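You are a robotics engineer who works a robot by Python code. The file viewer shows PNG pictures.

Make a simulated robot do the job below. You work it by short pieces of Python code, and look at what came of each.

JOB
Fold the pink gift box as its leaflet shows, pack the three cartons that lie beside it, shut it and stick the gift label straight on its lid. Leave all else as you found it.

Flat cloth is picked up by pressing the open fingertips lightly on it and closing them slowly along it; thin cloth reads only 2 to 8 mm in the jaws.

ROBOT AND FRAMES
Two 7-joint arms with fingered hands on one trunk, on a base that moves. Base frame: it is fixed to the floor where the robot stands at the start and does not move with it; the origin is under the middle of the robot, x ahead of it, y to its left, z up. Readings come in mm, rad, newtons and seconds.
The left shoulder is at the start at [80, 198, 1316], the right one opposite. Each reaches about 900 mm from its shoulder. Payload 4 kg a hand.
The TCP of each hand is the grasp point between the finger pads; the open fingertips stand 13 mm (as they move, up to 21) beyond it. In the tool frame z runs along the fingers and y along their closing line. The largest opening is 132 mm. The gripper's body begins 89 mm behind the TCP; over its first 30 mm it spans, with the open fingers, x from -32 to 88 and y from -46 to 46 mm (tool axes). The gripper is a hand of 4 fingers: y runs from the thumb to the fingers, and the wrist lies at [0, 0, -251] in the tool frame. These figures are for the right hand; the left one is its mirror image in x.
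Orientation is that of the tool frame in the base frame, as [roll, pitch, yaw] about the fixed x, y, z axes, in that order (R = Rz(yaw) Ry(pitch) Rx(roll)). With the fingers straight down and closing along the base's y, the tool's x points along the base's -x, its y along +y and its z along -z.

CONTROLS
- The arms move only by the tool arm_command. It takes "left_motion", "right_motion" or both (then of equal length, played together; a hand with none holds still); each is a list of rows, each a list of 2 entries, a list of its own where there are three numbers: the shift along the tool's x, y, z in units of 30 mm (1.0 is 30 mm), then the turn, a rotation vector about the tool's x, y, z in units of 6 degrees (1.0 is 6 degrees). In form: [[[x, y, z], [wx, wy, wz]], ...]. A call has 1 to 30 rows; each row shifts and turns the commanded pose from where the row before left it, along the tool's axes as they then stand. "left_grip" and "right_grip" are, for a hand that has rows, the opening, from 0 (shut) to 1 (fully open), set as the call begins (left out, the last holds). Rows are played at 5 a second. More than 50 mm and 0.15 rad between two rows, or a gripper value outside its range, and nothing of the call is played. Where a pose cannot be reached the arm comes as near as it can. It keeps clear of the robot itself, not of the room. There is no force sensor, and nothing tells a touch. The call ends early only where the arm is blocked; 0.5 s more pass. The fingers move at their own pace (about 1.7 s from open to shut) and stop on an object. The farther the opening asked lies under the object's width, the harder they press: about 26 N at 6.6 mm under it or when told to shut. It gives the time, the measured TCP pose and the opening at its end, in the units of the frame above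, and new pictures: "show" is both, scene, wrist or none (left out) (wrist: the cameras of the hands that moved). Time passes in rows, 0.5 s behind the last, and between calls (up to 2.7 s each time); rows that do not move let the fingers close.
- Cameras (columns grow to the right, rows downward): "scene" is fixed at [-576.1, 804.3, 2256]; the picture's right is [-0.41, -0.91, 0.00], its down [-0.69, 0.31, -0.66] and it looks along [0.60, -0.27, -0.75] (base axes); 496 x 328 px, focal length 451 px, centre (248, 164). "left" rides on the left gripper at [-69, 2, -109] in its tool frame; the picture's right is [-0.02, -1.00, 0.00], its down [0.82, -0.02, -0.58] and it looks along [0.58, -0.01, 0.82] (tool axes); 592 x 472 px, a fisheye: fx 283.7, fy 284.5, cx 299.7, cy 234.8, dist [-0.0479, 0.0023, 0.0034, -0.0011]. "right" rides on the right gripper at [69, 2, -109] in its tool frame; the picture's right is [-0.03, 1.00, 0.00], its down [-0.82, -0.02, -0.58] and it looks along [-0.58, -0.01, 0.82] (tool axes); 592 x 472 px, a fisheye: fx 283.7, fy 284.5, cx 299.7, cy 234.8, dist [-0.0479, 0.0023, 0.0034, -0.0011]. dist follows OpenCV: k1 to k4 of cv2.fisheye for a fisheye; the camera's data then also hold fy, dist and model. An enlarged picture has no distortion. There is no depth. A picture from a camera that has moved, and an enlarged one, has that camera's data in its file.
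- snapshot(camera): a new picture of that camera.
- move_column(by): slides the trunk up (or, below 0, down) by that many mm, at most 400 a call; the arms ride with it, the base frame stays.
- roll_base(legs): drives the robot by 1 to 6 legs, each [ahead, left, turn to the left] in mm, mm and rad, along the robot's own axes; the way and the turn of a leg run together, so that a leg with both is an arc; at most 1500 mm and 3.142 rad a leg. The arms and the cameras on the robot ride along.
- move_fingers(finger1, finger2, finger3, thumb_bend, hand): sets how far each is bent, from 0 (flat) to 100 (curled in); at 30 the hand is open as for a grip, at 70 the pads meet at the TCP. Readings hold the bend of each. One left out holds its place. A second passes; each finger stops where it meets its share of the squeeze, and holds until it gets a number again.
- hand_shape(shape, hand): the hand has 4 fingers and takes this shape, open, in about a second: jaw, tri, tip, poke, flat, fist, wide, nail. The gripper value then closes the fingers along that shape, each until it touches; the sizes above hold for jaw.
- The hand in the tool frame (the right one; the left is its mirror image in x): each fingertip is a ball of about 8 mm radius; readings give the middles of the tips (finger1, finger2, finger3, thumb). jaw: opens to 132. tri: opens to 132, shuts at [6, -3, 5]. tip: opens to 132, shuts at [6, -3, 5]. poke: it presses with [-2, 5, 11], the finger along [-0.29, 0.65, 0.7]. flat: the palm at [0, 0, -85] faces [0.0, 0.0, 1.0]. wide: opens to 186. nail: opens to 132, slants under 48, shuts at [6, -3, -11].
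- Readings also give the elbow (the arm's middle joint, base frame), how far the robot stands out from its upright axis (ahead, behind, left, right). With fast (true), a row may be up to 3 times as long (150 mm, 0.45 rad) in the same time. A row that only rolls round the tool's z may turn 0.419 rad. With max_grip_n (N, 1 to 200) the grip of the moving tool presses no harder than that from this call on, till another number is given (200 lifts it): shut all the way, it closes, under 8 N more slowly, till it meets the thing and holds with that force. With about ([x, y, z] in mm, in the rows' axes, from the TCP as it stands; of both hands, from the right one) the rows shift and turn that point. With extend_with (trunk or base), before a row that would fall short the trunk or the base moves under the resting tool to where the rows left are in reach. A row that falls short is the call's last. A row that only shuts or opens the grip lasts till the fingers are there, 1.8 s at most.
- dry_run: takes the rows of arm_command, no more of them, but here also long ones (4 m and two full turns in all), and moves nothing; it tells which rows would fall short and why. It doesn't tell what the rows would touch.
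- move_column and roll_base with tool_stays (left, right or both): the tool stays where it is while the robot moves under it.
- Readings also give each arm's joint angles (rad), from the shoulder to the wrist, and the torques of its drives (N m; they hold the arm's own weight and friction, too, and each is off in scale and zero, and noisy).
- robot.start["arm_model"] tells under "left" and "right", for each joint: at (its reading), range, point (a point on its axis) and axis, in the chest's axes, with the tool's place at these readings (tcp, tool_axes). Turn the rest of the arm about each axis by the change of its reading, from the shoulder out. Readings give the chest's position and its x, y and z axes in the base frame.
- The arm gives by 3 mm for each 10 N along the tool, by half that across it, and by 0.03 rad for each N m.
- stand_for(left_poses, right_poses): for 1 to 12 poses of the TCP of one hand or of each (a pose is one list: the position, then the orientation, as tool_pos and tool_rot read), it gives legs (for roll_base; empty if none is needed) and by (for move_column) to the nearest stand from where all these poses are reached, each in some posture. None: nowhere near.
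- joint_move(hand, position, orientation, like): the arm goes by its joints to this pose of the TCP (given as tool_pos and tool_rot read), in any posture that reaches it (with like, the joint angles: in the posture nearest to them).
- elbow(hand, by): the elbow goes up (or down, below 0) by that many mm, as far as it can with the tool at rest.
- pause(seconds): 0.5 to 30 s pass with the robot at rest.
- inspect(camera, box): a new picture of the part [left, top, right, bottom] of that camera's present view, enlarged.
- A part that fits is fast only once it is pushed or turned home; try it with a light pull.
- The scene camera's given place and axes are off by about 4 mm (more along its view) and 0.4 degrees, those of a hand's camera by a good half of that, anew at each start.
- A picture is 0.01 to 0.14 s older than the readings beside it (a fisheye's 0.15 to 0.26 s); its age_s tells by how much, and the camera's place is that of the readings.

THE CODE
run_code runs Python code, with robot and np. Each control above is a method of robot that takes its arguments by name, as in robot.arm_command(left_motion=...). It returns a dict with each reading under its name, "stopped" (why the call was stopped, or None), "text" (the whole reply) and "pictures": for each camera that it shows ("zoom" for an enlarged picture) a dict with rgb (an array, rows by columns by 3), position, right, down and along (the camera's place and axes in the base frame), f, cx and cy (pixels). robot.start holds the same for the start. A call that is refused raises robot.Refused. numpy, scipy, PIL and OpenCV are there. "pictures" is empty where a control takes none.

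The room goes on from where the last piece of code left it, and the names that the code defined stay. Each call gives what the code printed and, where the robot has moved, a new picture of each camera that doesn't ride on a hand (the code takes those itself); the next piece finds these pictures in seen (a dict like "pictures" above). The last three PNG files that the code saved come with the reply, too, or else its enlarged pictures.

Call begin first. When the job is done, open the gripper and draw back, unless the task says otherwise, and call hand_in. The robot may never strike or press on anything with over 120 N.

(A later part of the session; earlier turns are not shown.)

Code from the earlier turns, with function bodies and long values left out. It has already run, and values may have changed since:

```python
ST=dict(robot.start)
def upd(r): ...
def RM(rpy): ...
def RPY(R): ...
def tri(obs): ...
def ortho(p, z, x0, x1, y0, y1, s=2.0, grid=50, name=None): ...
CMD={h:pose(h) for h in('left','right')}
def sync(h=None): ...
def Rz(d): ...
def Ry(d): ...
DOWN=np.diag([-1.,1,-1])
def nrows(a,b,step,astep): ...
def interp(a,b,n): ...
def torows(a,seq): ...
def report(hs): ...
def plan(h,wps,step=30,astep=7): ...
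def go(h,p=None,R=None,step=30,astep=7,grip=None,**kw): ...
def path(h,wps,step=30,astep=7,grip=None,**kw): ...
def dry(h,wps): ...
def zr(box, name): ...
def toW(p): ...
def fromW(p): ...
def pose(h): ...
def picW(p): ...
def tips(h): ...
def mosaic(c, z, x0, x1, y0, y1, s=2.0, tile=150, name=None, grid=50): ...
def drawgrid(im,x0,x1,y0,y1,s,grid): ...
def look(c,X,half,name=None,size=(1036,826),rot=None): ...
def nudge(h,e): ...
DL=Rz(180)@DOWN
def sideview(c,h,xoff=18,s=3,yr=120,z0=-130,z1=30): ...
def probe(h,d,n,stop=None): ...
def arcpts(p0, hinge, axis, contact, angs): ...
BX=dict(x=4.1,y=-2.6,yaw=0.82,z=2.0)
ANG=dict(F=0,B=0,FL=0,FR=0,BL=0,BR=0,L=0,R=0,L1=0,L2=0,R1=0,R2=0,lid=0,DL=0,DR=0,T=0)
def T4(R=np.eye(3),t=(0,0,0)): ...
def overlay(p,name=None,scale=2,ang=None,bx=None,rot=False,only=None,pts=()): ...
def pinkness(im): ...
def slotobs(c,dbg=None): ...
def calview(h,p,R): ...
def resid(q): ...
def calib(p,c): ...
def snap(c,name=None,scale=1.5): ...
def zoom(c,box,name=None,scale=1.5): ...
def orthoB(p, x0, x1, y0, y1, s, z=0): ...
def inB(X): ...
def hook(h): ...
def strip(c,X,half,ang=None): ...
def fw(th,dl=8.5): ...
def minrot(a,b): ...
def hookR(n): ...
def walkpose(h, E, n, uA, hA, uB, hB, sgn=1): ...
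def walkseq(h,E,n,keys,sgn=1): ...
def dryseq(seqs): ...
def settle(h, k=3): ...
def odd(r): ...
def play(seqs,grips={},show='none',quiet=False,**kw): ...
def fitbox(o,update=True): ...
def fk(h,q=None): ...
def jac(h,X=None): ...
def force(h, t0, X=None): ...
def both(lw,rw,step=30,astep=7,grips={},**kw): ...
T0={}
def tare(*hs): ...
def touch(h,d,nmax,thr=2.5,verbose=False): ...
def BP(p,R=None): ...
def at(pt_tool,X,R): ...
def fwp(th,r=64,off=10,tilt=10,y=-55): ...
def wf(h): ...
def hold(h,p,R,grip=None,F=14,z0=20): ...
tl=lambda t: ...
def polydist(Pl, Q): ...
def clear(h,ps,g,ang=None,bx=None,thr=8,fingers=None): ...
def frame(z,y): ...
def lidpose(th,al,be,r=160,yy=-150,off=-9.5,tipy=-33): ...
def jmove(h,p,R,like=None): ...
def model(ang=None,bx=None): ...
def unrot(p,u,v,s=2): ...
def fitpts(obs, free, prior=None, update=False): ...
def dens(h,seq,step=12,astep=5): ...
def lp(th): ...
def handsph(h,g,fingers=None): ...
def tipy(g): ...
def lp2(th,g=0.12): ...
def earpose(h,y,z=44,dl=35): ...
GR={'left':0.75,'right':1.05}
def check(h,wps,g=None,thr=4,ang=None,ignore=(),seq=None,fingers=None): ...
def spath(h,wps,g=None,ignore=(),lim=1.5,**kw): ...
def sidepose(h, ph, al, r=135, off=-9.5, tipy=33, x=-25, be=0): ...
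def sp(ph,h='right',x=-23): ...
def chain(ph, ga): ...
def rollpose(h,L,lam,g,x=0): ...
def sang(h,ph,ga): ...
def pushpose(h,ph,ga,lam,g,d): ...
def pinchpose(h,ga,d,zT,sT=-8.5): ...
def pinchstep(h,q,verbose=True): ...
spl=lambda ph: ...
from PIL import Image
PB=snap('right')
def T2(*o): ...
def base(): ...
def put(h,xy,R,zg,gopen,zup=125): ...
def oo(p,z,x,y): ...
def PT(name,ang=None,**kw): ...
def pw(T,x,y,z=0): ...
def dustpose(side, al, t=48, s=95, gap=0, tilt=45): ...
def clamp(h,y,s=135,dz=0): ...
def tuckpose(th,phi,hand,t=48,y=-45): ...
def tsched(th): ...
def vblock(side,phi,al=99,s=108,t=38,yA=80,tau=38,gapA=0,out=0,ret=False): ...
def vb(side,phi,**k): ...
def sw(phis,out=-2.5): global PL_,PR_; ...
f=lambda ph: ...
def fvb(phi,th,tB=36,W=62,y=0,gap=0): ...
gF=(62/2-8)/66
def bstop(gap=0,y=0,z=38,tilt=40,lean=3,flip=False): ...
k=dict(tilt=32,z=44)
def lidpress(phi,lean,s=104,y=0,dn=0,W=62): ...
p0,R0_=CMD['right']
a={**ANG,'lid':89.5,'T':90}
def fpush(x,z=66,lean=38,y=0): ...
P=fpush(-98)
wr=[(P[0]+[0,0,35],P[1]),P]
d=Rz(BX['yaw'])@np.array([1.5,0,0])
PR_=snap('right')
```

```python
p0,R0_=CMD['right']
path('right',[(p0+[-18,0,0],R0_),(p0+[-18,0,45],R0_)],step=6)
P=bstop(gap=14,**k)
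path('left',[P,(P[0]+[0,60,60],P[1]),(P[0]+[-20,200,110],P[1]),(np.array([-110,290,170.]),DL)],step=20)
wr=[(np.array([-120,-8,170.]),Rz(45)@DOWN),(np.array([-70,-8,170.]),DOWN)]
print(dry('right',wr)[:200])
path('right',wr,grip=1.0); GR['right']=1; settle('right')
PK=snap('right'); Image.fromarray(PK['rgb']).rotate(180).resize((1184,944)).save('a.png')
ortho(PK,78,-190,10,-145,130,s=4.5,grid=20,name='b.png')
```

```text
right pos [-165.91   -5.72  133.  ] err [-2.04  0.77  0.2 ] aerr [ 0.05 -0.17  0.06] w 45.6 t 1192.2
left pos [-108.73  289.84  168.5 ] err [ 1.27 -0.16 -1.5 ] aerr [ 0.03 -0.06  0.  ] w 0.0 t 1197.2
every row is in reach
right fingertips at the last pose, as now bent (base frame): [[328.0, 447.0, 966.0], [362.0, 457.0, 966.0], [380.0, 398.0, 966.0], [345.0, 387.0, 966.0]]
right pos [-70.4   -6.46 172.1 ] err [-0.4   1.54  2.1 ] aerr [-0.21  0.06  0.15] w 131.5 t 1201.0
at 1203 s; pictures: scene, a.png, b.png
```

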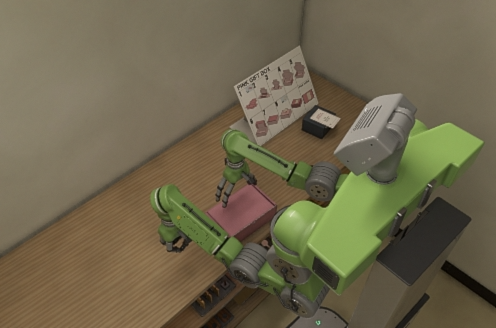

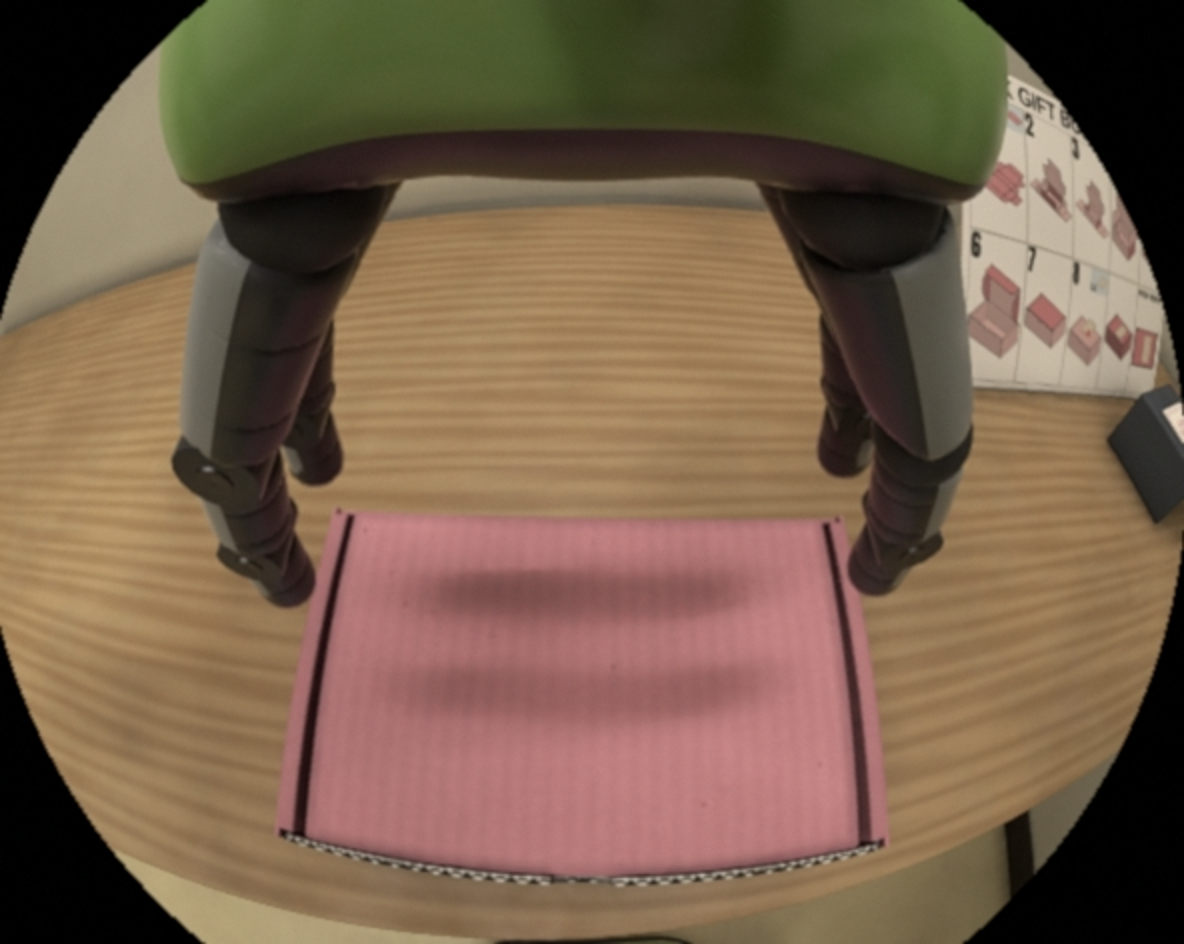

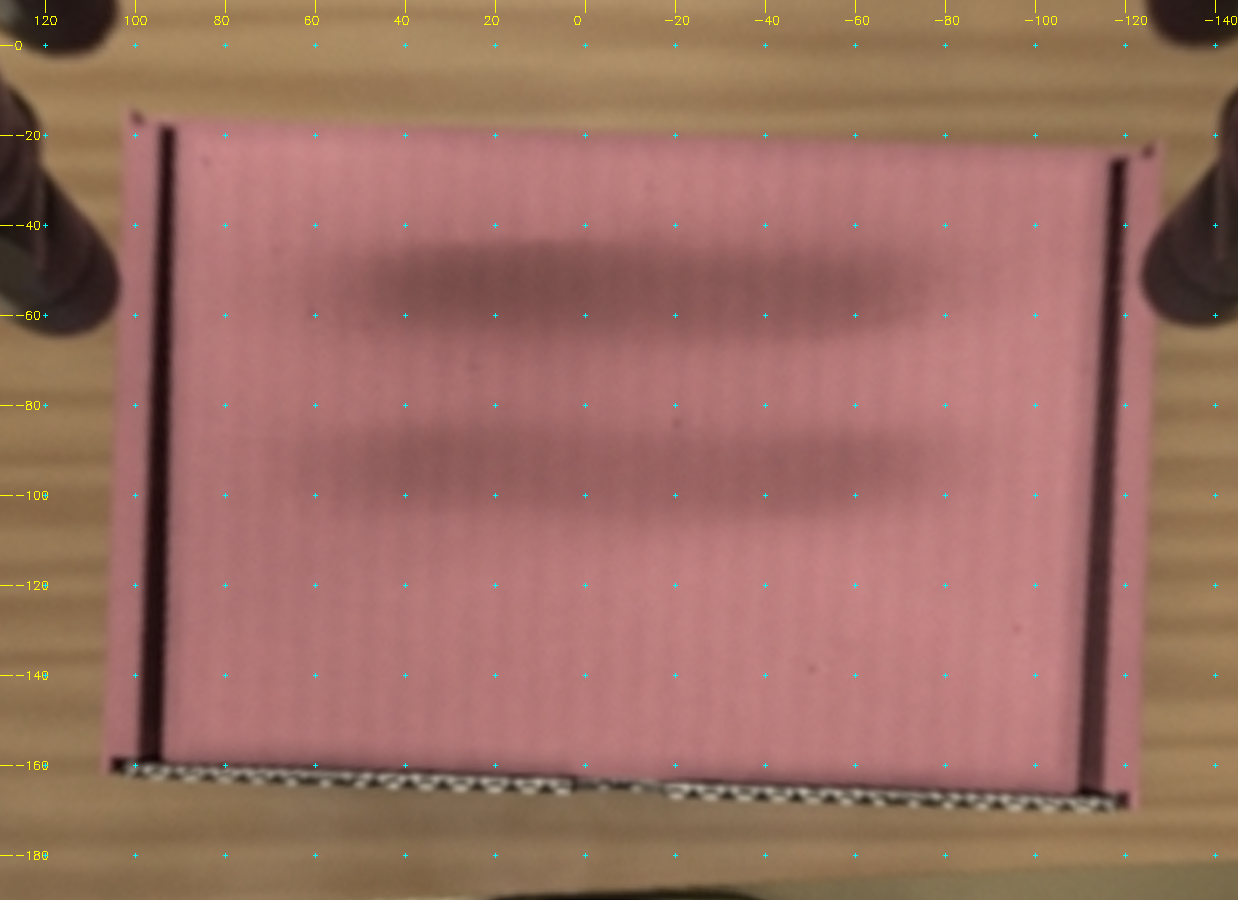

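```python
BX.update(x=-91.2,y=-10.4,yaw=-2.0); ANG.update(F=90.5,B=90.5,lid=91.8,T=88)
go('right',np.array([-90,-300,190.]),DOWN)
r=upd(robot.roll_base(legs=[[-20,-330,0]])); print(r['stopped'],base()); sync(); report(['left','right'])
wr=[(np.array([20,-640,175.]),Ry(-12)@DOWN)]
print(dry('right',wr)[:200])
path('right',wr); settle('right')
PM=snap('right'); Image.fromarray(PM['rgb']).rotate(180).resize((1184,944)).save('a.png')
ortho(PM,74,-60,130,-720,-540,s=5.5,grid=10,name='b.png')
```

```text
right pos [ -92.98 -302.22  189.1 ] err [-2.98 -2.22 -0.9 ] aerr [-0.09 -0.34 -0.19] w 131.5 t 1206.0
None (array([-623.2, -347.3]), np.float64(0.58))
left pos [-129.53  -39.26  169.1 ] err [0. 0. 0.] aerr [0. 0. 0.] w 0.0 t 1208.5
right pos [-107.98 -630.83  190.4 ] err [0. 0. 0.] aerr [0. 0. 0.] w 131.5 t 1208.5
every row is in reach
right fingertips at the last pose, as now bent (base frame): [[591.0, -90.0, 966.0], [624.0, -80.0, 974.0], [668.0, -221.0, 974.0], [635.0, -231.0, 966.0]]
right pos [  21.85 -641.73  174.5 ] err [ 1.85 -1.73 -0.5 ] aerr [-0.09  0.25  0.19] w 131.5 t 1210.5
at 1213 s; pictures: scene, a.png, b.png
```

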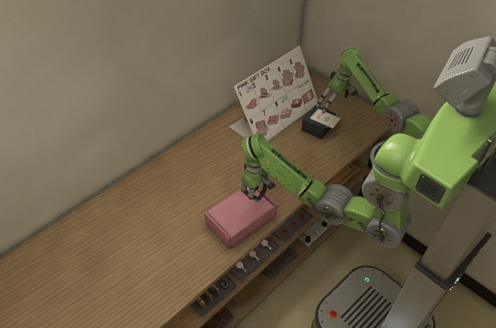

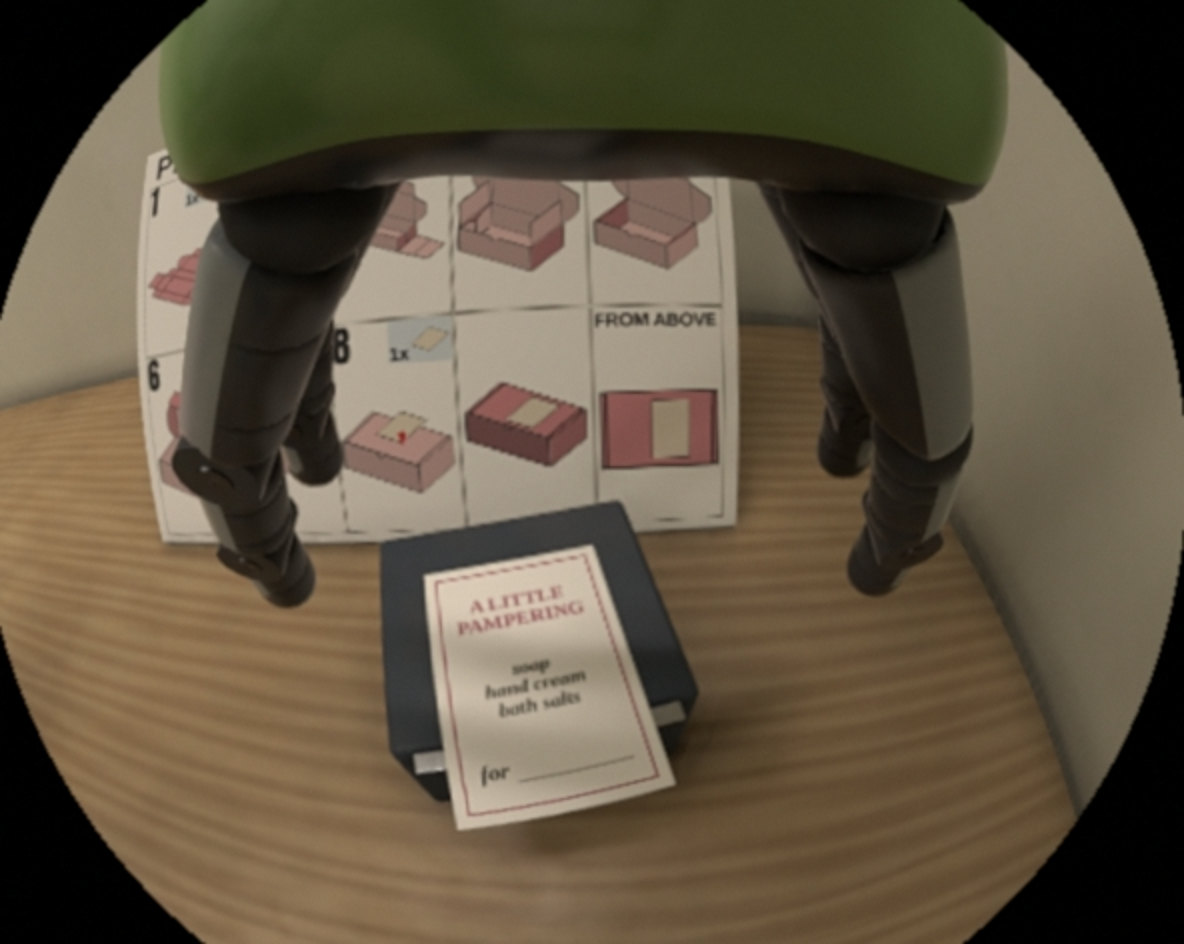

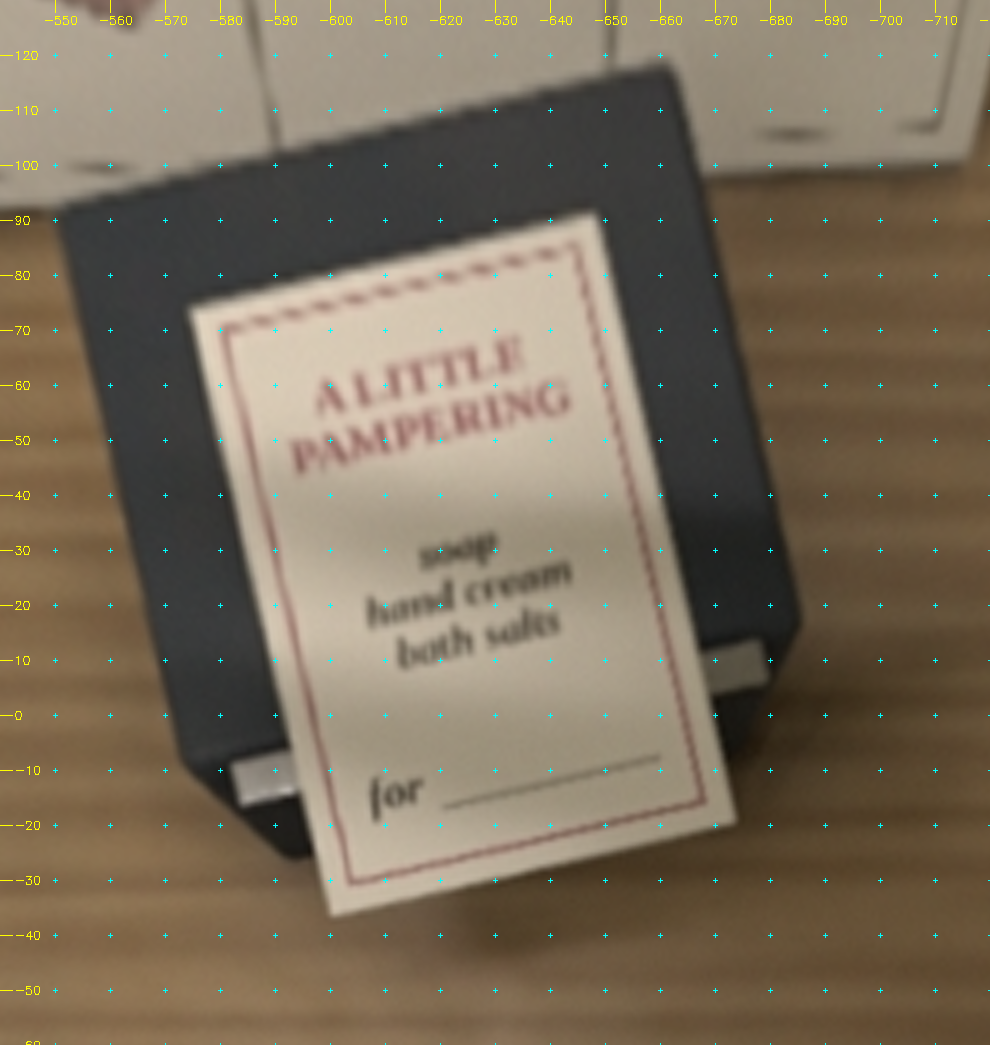

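```python
u0,v0=unrot(PM,735,485); u1,v1=unrot(PM,585,370)
ZA=zoom('right',[int(u0),int(v0),int(u1),int(v1)])
im=Image.fromarray(ZA['rgb']).rotate(180); print(im.size); im.resize((im.size[0]*2,im.size[1]*2),Image.LANCZOS).save('a.png')
u0,v0=unrot(PM,600,510); u1,v1=unrot(PM,330,310)
ZB=zoom('right',[int(u0),int(v0),int(u1),int(v1)])
im=Image.fromarray(ZB['rgb']).rotate(180); im.resize((im.size[0]*2,im.size[1]*2),Image.LANCZOS).save('b.png')
```

```text
(592, 592)
at 1213 s; pictures: a.png, b.png
```

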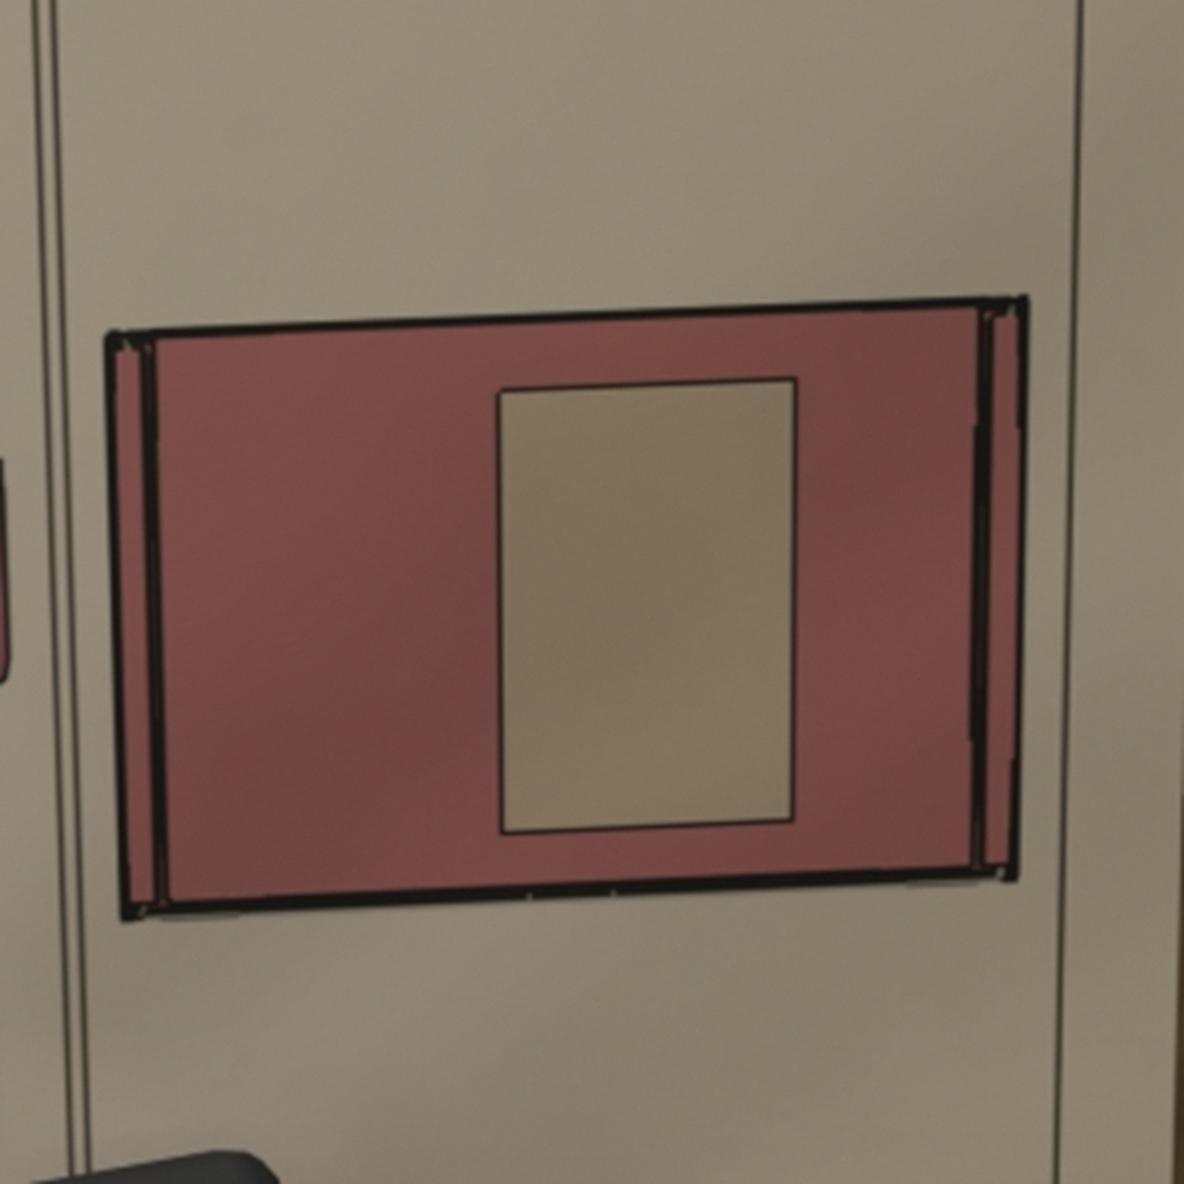

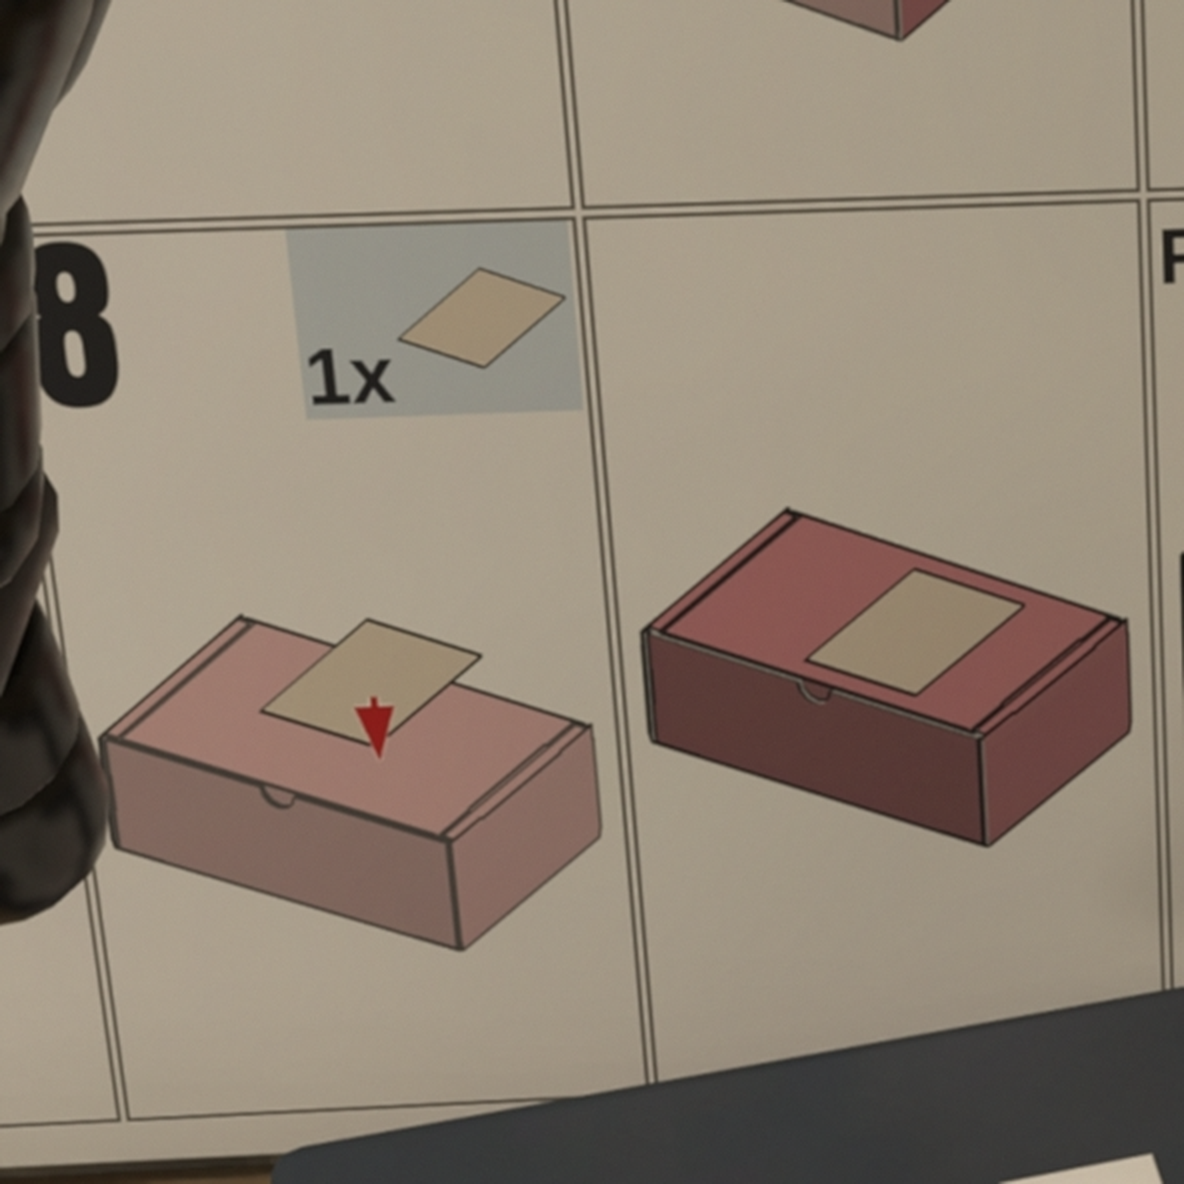

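```python
import cv2
H=cv2.getPerspectiveTransform(np.float32([(108,333),(1027,297),(1016,880),(123,918)]),np.float32([(76,117),(76,-117),(-76,-117),(-76,117)]))
q=cv2.perspectiveTransform(np.float32([[(499,391),(796,378),(793,821),(502,833)]]),H)[0]; print(np.round(q,1),q.mean(0))
q=cv2.perspectiveTransform(np.float32([[(156,339),(978,307),(971,866),(168,902)]]),H)[0]; print('lid',np.round(q,1),q.mean(0))
for nm,a,b in [('NR',(493,509),(675,785)),('FR',(339,421),(594,545)),('NL',(397,633),(458,829))]:
    print(nm,T2((PB,)+a,(PM,)+b))
LN=np.array([-28.0,-637.1,74.]); ld=Rz(13.0)@np.array([1,0,0.])
def labR(pitch,yaw=13.0,cam=1):
    # closing vertical, camera to the right (cam=1) or left (cam=-1)
    return Rz(yaw)@Ry(-(90-pitch))@Rz(90*cam)@DOWN
for cam in (1,-1):
    P=(LN+ld*8,labR(0,cam=cam))
    pb=fromW(P[0]); 
    print(cam,np.round(P[1],2))
print(ST['right_joint angles'],ST['chest position'])
import inspect as I_; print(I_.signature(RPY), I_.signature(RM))
```

```text
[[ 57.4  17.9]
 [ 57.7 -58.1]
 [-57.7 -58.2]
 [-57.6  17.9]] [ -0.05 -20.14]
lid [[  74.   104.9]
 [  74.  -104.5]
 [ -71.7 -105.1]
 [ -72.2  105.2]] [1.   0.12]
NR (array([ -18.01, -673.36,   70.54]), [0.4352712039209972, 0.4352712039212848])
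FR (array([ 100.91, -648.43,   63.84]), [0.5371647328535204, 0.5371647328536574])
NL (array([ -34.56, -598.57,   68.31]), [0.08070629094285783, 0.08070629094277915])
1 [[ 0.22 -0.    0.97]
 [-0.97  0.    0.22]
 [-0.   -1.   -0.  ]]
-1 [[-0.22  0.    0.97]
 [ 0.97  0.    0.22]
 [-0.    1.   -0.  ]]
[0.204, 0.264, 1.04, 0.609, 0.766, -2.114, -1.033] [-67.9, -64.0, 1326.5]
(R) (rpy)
at 1213 s; pictures: none, as the robot has not moved
```

```python
def bpose(P): return list(np.round(fromW(P[0]),1))+list(np.round(RPY(Rz(17.3)@P[1]),4))
print(bpose(pose('right')),ST['right_tool_pos'],ST['right_tool_rot'])
for cam in (1,-1):
    ps=[(LN+ld*8,labR(0,cam=cam)),(LN-ld*70,labR(0,cam=cam)),(LN-ld*40+[0,0,80],labR(18,0,cam=cam))]
    r=robot.stand_for(right_poses=[[float(x) for x in bpose(P)] for P in ps]); print(cam,r['text'][:400])
Image.fromarray(PM['rgb']).rotate(180).save('a.png')
```

```text
[np.float64(630.0), np.float64(-156.9), np.float64(974.0), np.float64(-3.14), np.float64(0.205), np.float64(-2.836)] [630.0, -156.9, 974.0] [-3.14, 0.205, -2.836]
1 legs: []
by: -100.0
-1 legs: []
by: -100.0
at 1213 s; pictures: scene, a.png
```

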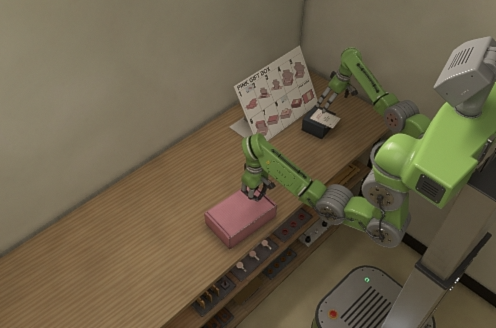

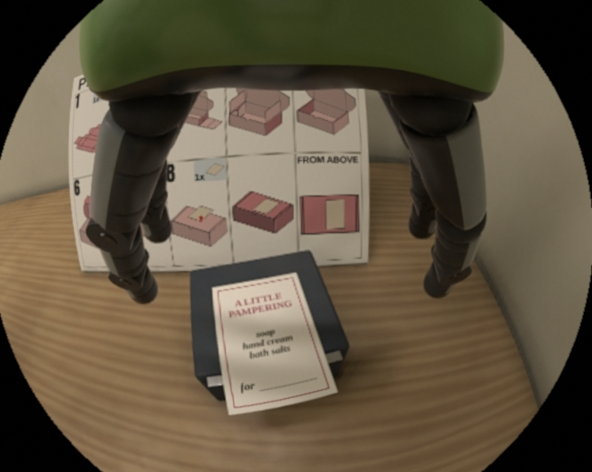

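```python
go('right',np.array([20,-640,215.]),Ry(-20)@DOWN)
r=upd(robot.roll_base(legs=[[-170,0,0]])); print(r['stopped'],base()); sync(); report(['left','right'])
r=upd(robot.move_column(by=-110,tool_stays='both')); print(r['stopped'],ST['chest position']); report(['left','right']); sync()
wr=[(np.array([-110,-650,190.]),Ry(-45)@Rz(45)@DOWN),(LN-ld*70+[0,0,70],labR(20)),(LN-ld*60,labR(0))]
print(dry('right',wr+[(LN+ld*10,labR(0))])[:400])
```

```text
right pos [  20.26 -638.09  216.6 ] err [0.26 1.91 1.6 ] aerr [ 0.14 -0.28 -0.2 ] w 131.5 t 1213.8
None (array([-789.5, -344.6]), np.float64(0.46))
left pos [-297.86  -45.69  170.2 ] err [0. 0. 0.] aerr [0. 0. 0.] w 0.0 t 1215.8
right pos [-150.2  -642.29  216.6 ] err [0. 0. 0.] aerr [0. 0. 0.] w 131.5 t 1215.8
None [-226.4, -115.4, 1314.7]
left pos [-295.83  -46.22  170.3 ] err [ 2.03 -0.53  0.1 ] aerr [-0.    0.11 -0.11] w 0.0 t 1217.9
right pos [-148.25 -641.43  216.3 ] err [ 1.94  0.86 -0.3 ] aerr [-0.05  0.23 -0.08] w 131.5 t 1217.9
right hand would fall short: row 6, 7, 8 (row 6: joint 7 at its end (1 is at the shoulder); short by 18.0 mm and 0.384 rad; another posture of the arm reaches the last pose; with extend_with the robot looks for a place from which the rows are in reach)
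right fingertips at the last pose, as now bent (base frame): [[603.0, -175.0, 801.0], [585.0, -144.0, 801.0], [585.0, -144.0, 949.0], [603.0, -176.
at 1218 s; pictures: scene
```

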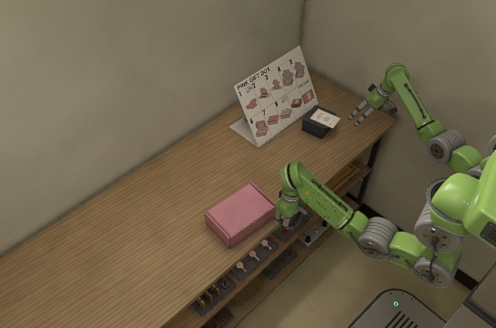

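```python
print(ST['right_joint angles'],ST['trunk travel left (down, up)'])
wr=[(np.array([-120,-650,190.]),Ry(-45)@Rz(-45)@DOWN),(LN-ld*70+[0,0,70],labR(20,cam=-1)),(LN-ld*60,labR(0,cam=-1))]
print(dry('right',wr+[(LN+ld*10,labR(0,cam=-1))])[:400])
print(dry('right',wr[:2])[:400])
```

```text
[0.211, 0.133, 1.169, 0.771, 0.812, -2.142, -1.002] [-725.0, 115.0]
every row is in reach
right fingertips at the last pose, as now bent (base frame): [[585.0, -144.0, 949.0], [603.0, -176.0, 949.0], [603.0, -175.0, 801.0], [585.0, -144.0, 801.0]]
every row is in reach
right fingertips at the last pose, as now bent (base frame): [[537.0, -172.0, 1013.0], [555.0, -203.0, 1013.0], [512.0, -229.0, 874.0], [494.0, -198.0, 874.0]]
at 1218 s; pictures: scene
```

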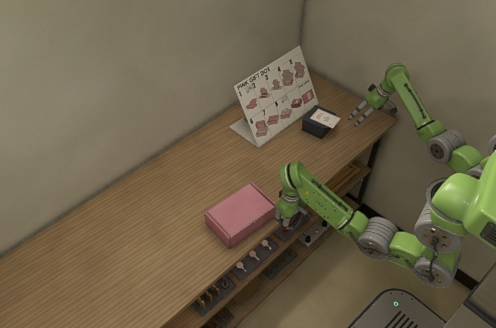

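```python
path('right',wr[:2],grip=0.2); GR['right']=0.2
print(ST['right_joint angles'],ST['chest position'],toW(np.array(ST['right_elbow'])))
go('right',LN-ld*60+[0,0,15],labR(0,cam=-1),step=12,astep=4); settle('right')
print(ST['right_joint angles'],ST['chest position'],toW(np.array(ST['right_elbow'])))
PN=snap('right'); Image.fromarray(PN['rgb']).rotate(90,expand=True).resize((944,1184)).save('a.png')
```

```text
right pos [ -97.04 -654.24  145.1 ] err [-0.84 -1.39  1.1 ] aerr [ 0.2  -0.36  0.14] w 25.5 t 1221.3
[0.415, -0.155, 0.799, 1.026, 1.178, -0.894, -0.789] [-226.6, -115.8, 1314.7] [-611.95 -587.71  237.3 ]
right pos [ -87.15 -652.4    89.8 ] err [-0.69 -1.8   0.8 ] aerr [ 0.13 -0.31 -0.04] w 25.5 t 1222.9
[0.419, 0.166, 0.204, 0.932, 2.133, -0.799, -1.801] [-226.6, -115.7, 1314.7] [-593.44 -592.84  205.2 ]
at 1226 s; pictures: scene, a.png
```

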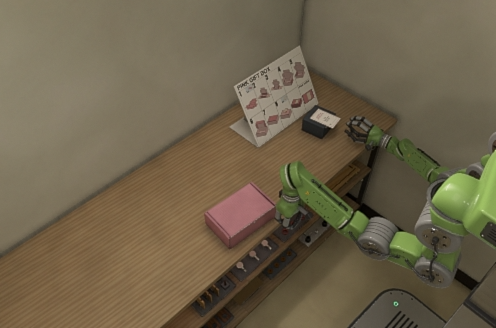

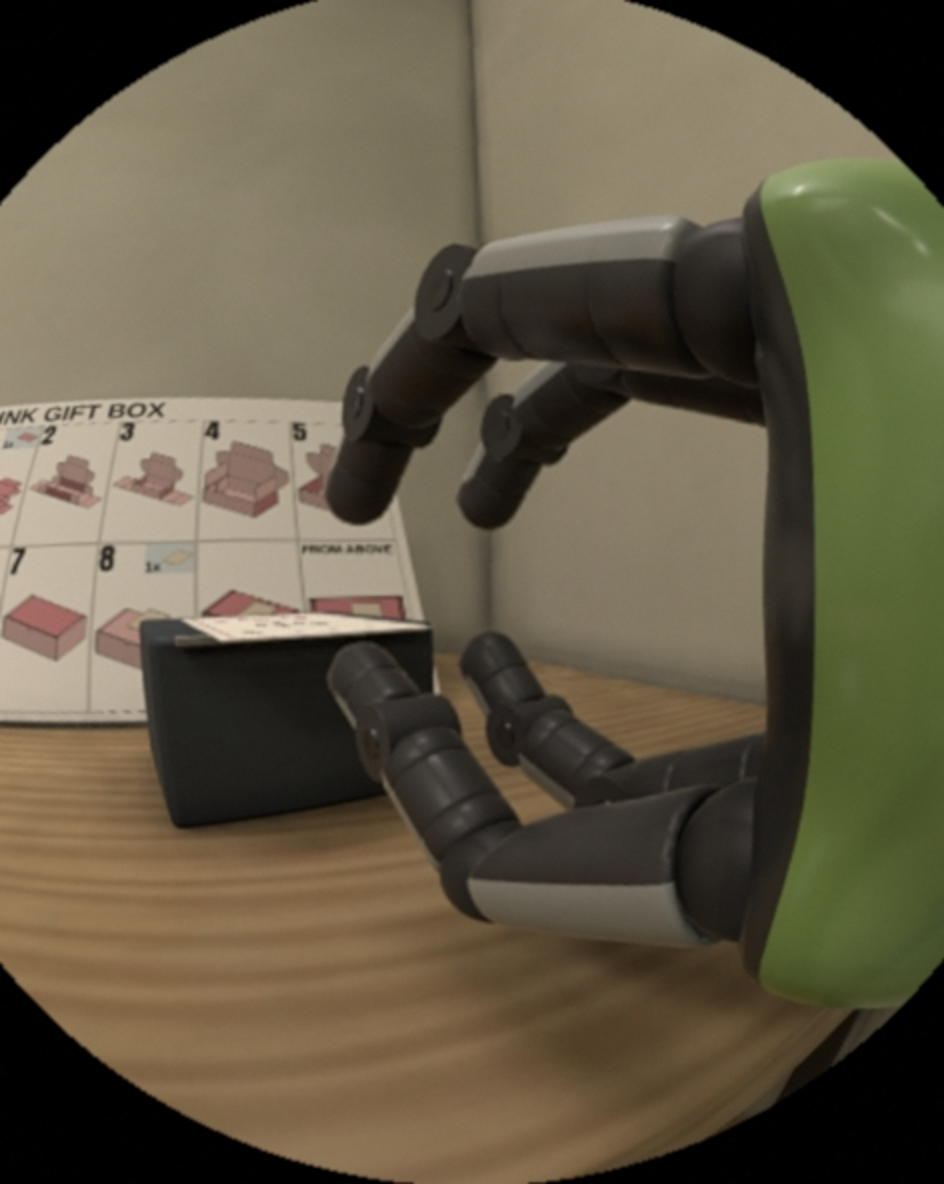

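```python
def r90(U,V): return (591.5-V/2+0.25,U/2-0.25)
for nm,a,b in [('NL',(218,641),(458,829)),('NR',(431,627),(675,785)),('FL',(184,618),(423,574))]:
    print(nm,tri([(PN,)+r90(*a),(PM,)+tuple(unrot(PM,*b))]))
u,v=r90(300,635)
ZN=zoom('right',[int(u-85),int(v-85),int(u+85),int(v+85)])
Image.fromarray(ZN['rgb']).rotate(90,expand=True).resize((1184,1184),Image.LANCZOS).save('a.png')
```

```text
NL (array([ -35.8 , -598.27,   74.67]), [1.7054850995043658, 1.7054850995044988])
NR (array([ -19.28, -672.13,   75.32]), [0.8584791021822368, 0.8584791021822173])
FL (array([  73.63, -573.96,   75.82]), [0.011889809294871604, 0.011889809294681326])
at 1226 s; pictures: a.png
```

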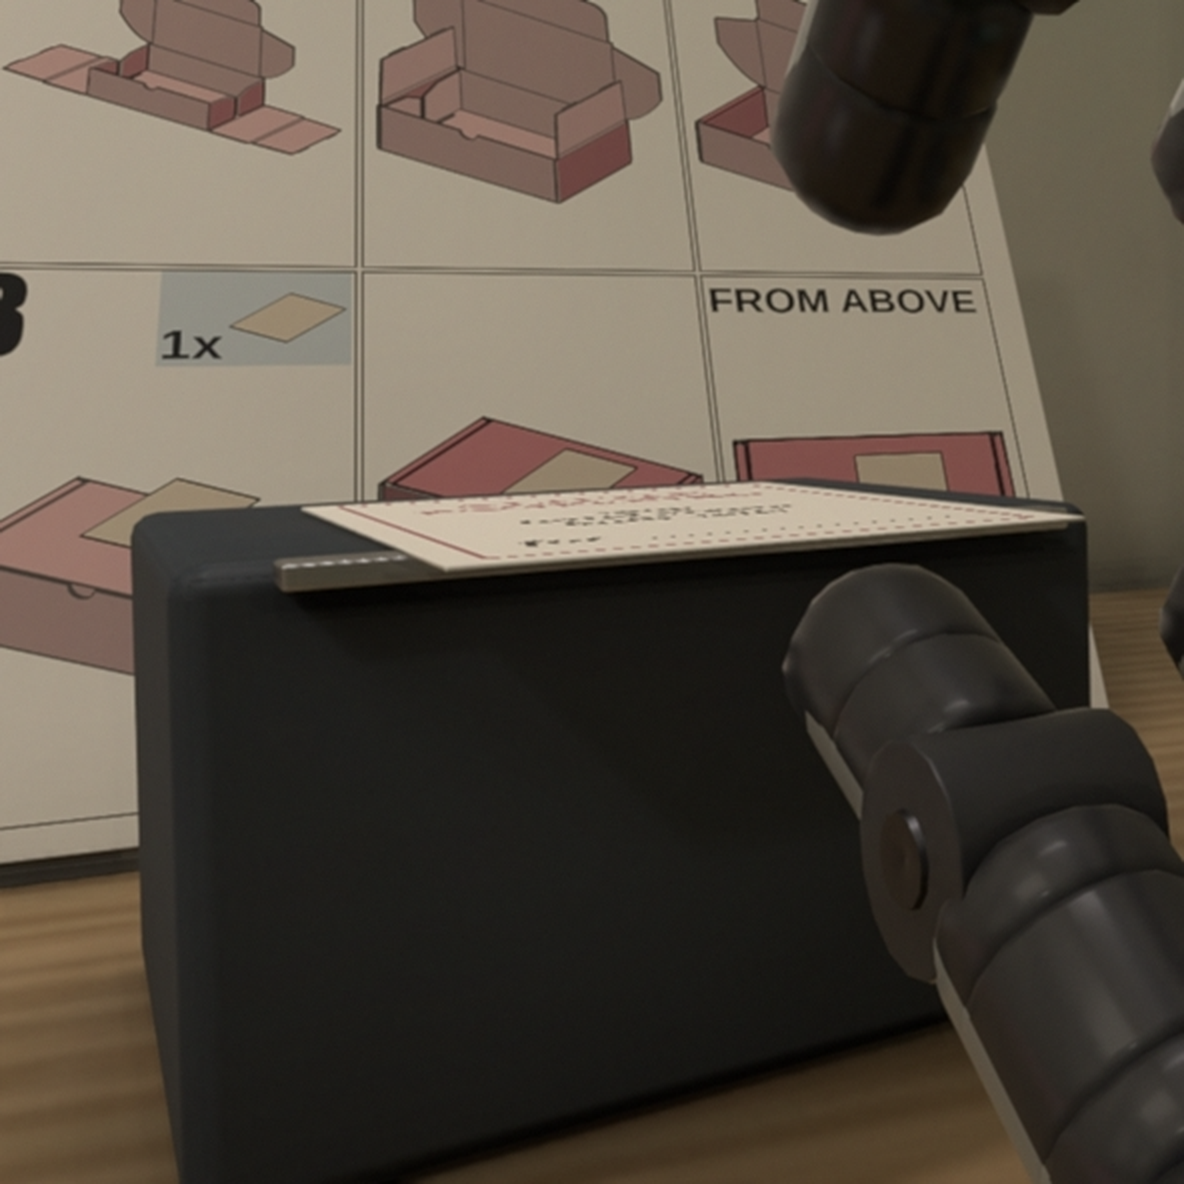

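```python
LN=np.array([-27.6,-635.8,74.6]); RL=labR(0,cam=-1)
go('right',LN-ld*30,RL,step=8); settle('right')
go('right',LN+ld*4.5,RL,step=6); settle('right'); report(['right']); print(tips('right'))
PO=snap('right'); Image.fromarray(PO['rgb']).rotate(90,expand=True).resize((944,1184)).save('a.png')
u,v=r90(380,585)
ZN=zoom('right',[int(u-95),int(v-95),int(u+95),int(v+95)])
Image.fromarray(ZN['rgb']).rotate(90,expand=True).resize((1184,1184),Image.LANCZOS).save('b.png')
```

```text
right pos [ -56.42 -643.53   73.7 ] err [ 0.41 -0.99 -0.9 ] aerr [-0.28 -0.05 -0.04] w 25.5 t 1227.0
right pos [ -23.38 -634.97   73.2 ] err [-0.17 -0.18 -1.4 ] aerr [ 0.05  0.32 -0.15] w 25.5 t 1230.5
right pos [ -22.88 -633.03   74.6 ] err [0.47 1.5  0.4 ] aerr [ 0.  0. -0.] w 25.5 t 1232.7
[[ -22.14 -614.65   95.81]
 [ -14.46 -648.8    95.54]
 [ -13.06 -649.62   53.23]
 [ -22.46 -615.15   54.01]]
at 1233 s; pictures: scene, a.png, b.png
```

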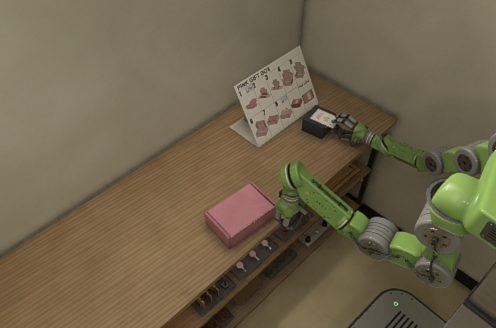

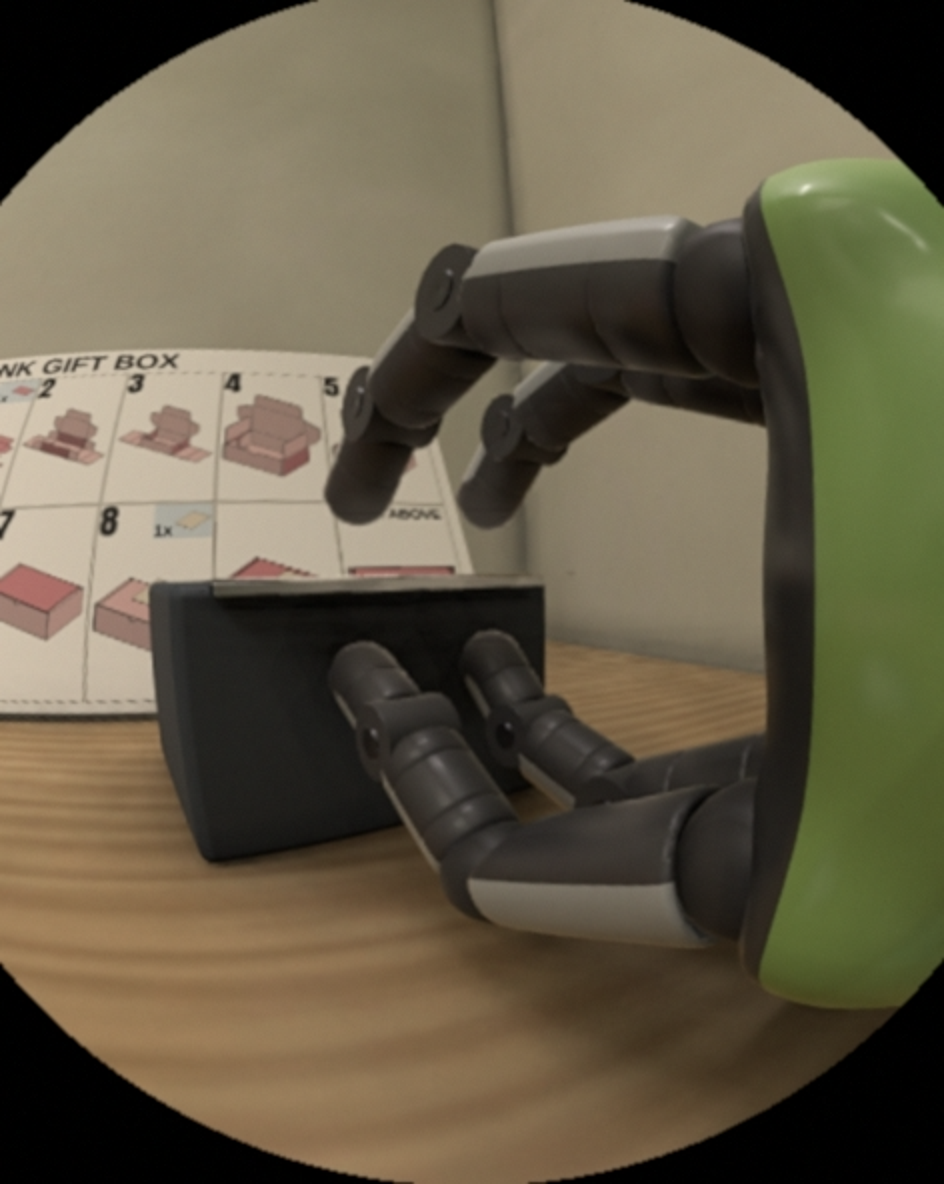

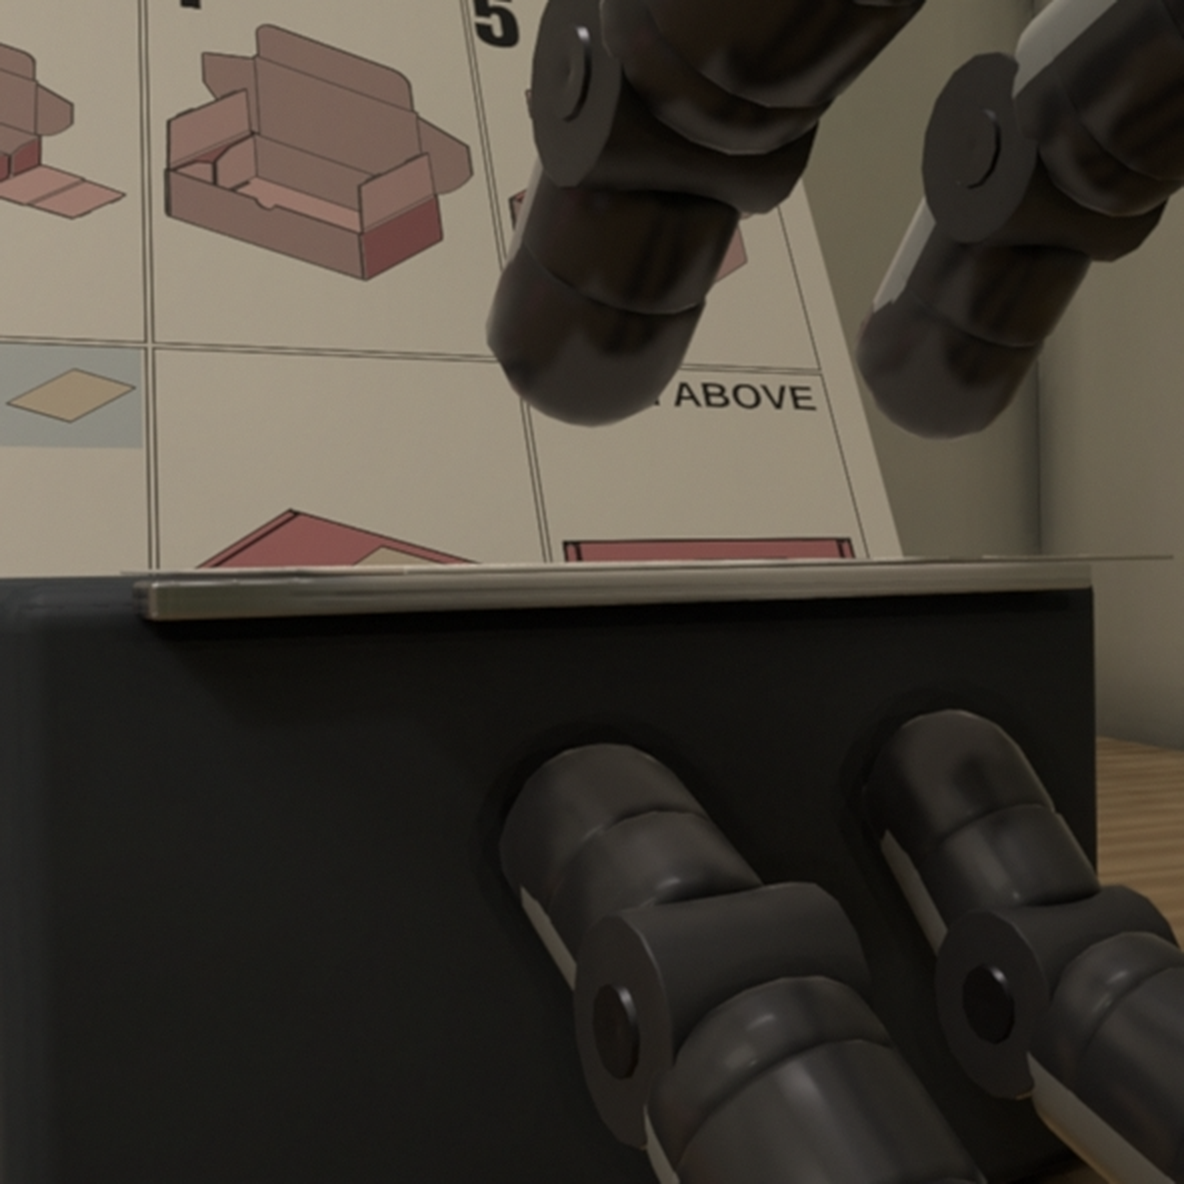

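```python
p0,R0_=CMD['right']; p0=p0+[0,0,1.7]
play({'right':[(p0,R0_)]*2})
play({'right':[(p0,R0_)]*7},grips={'right':0.0},max_grip_n=14); GR['right']=0
print(ST['right_fingertips'])
tare('right')
def side(name):
    P=snap('right'); u,v=r90(380,585)
    Z=zoom('right',[int(u-120),int(v-120),int(u+120),int(v+120)])
    Image.fromarray(Z['rgb']).rotate(90,expand=True).resize((1184,1184),Image.LANCZOS).save(name); return P
side('a.png')
play({'right':[(p0+[0,0,dz],R0_) for dz in (1,2,3,4,6,8)]})
print(force('right',T0['right']))
side('b.png')
```

```text
right pos [ -23.03 -633.51   74.5 ] err [ 0.32  1.02 -1.4 ] aerr [ 0.  0. -0.] w 25.5 t 1233.4
right pos [ -21.23 -633.44   75.6 ] err [ 2.12  1.09 -0.3 ] aerr [-0.03 -0.12 -0.  ] w 0.2 t 1235.7
[[17.7, 4.7, 5.1], [-18.2, 5.2, 5.3], [-18.4, -6.0, 4.9], [17.8, -6.0, 4.2]]
right pos [ -23.16 -635.25   83.3 ] err [ 0.19 -0.72 -0.6 ] aerr [ 0.  0. -0.] w 0.2 t 1237.2
[-2.31  0.22 -0.94]
at 1237 s; pictures: scene, a.png, b.png
```

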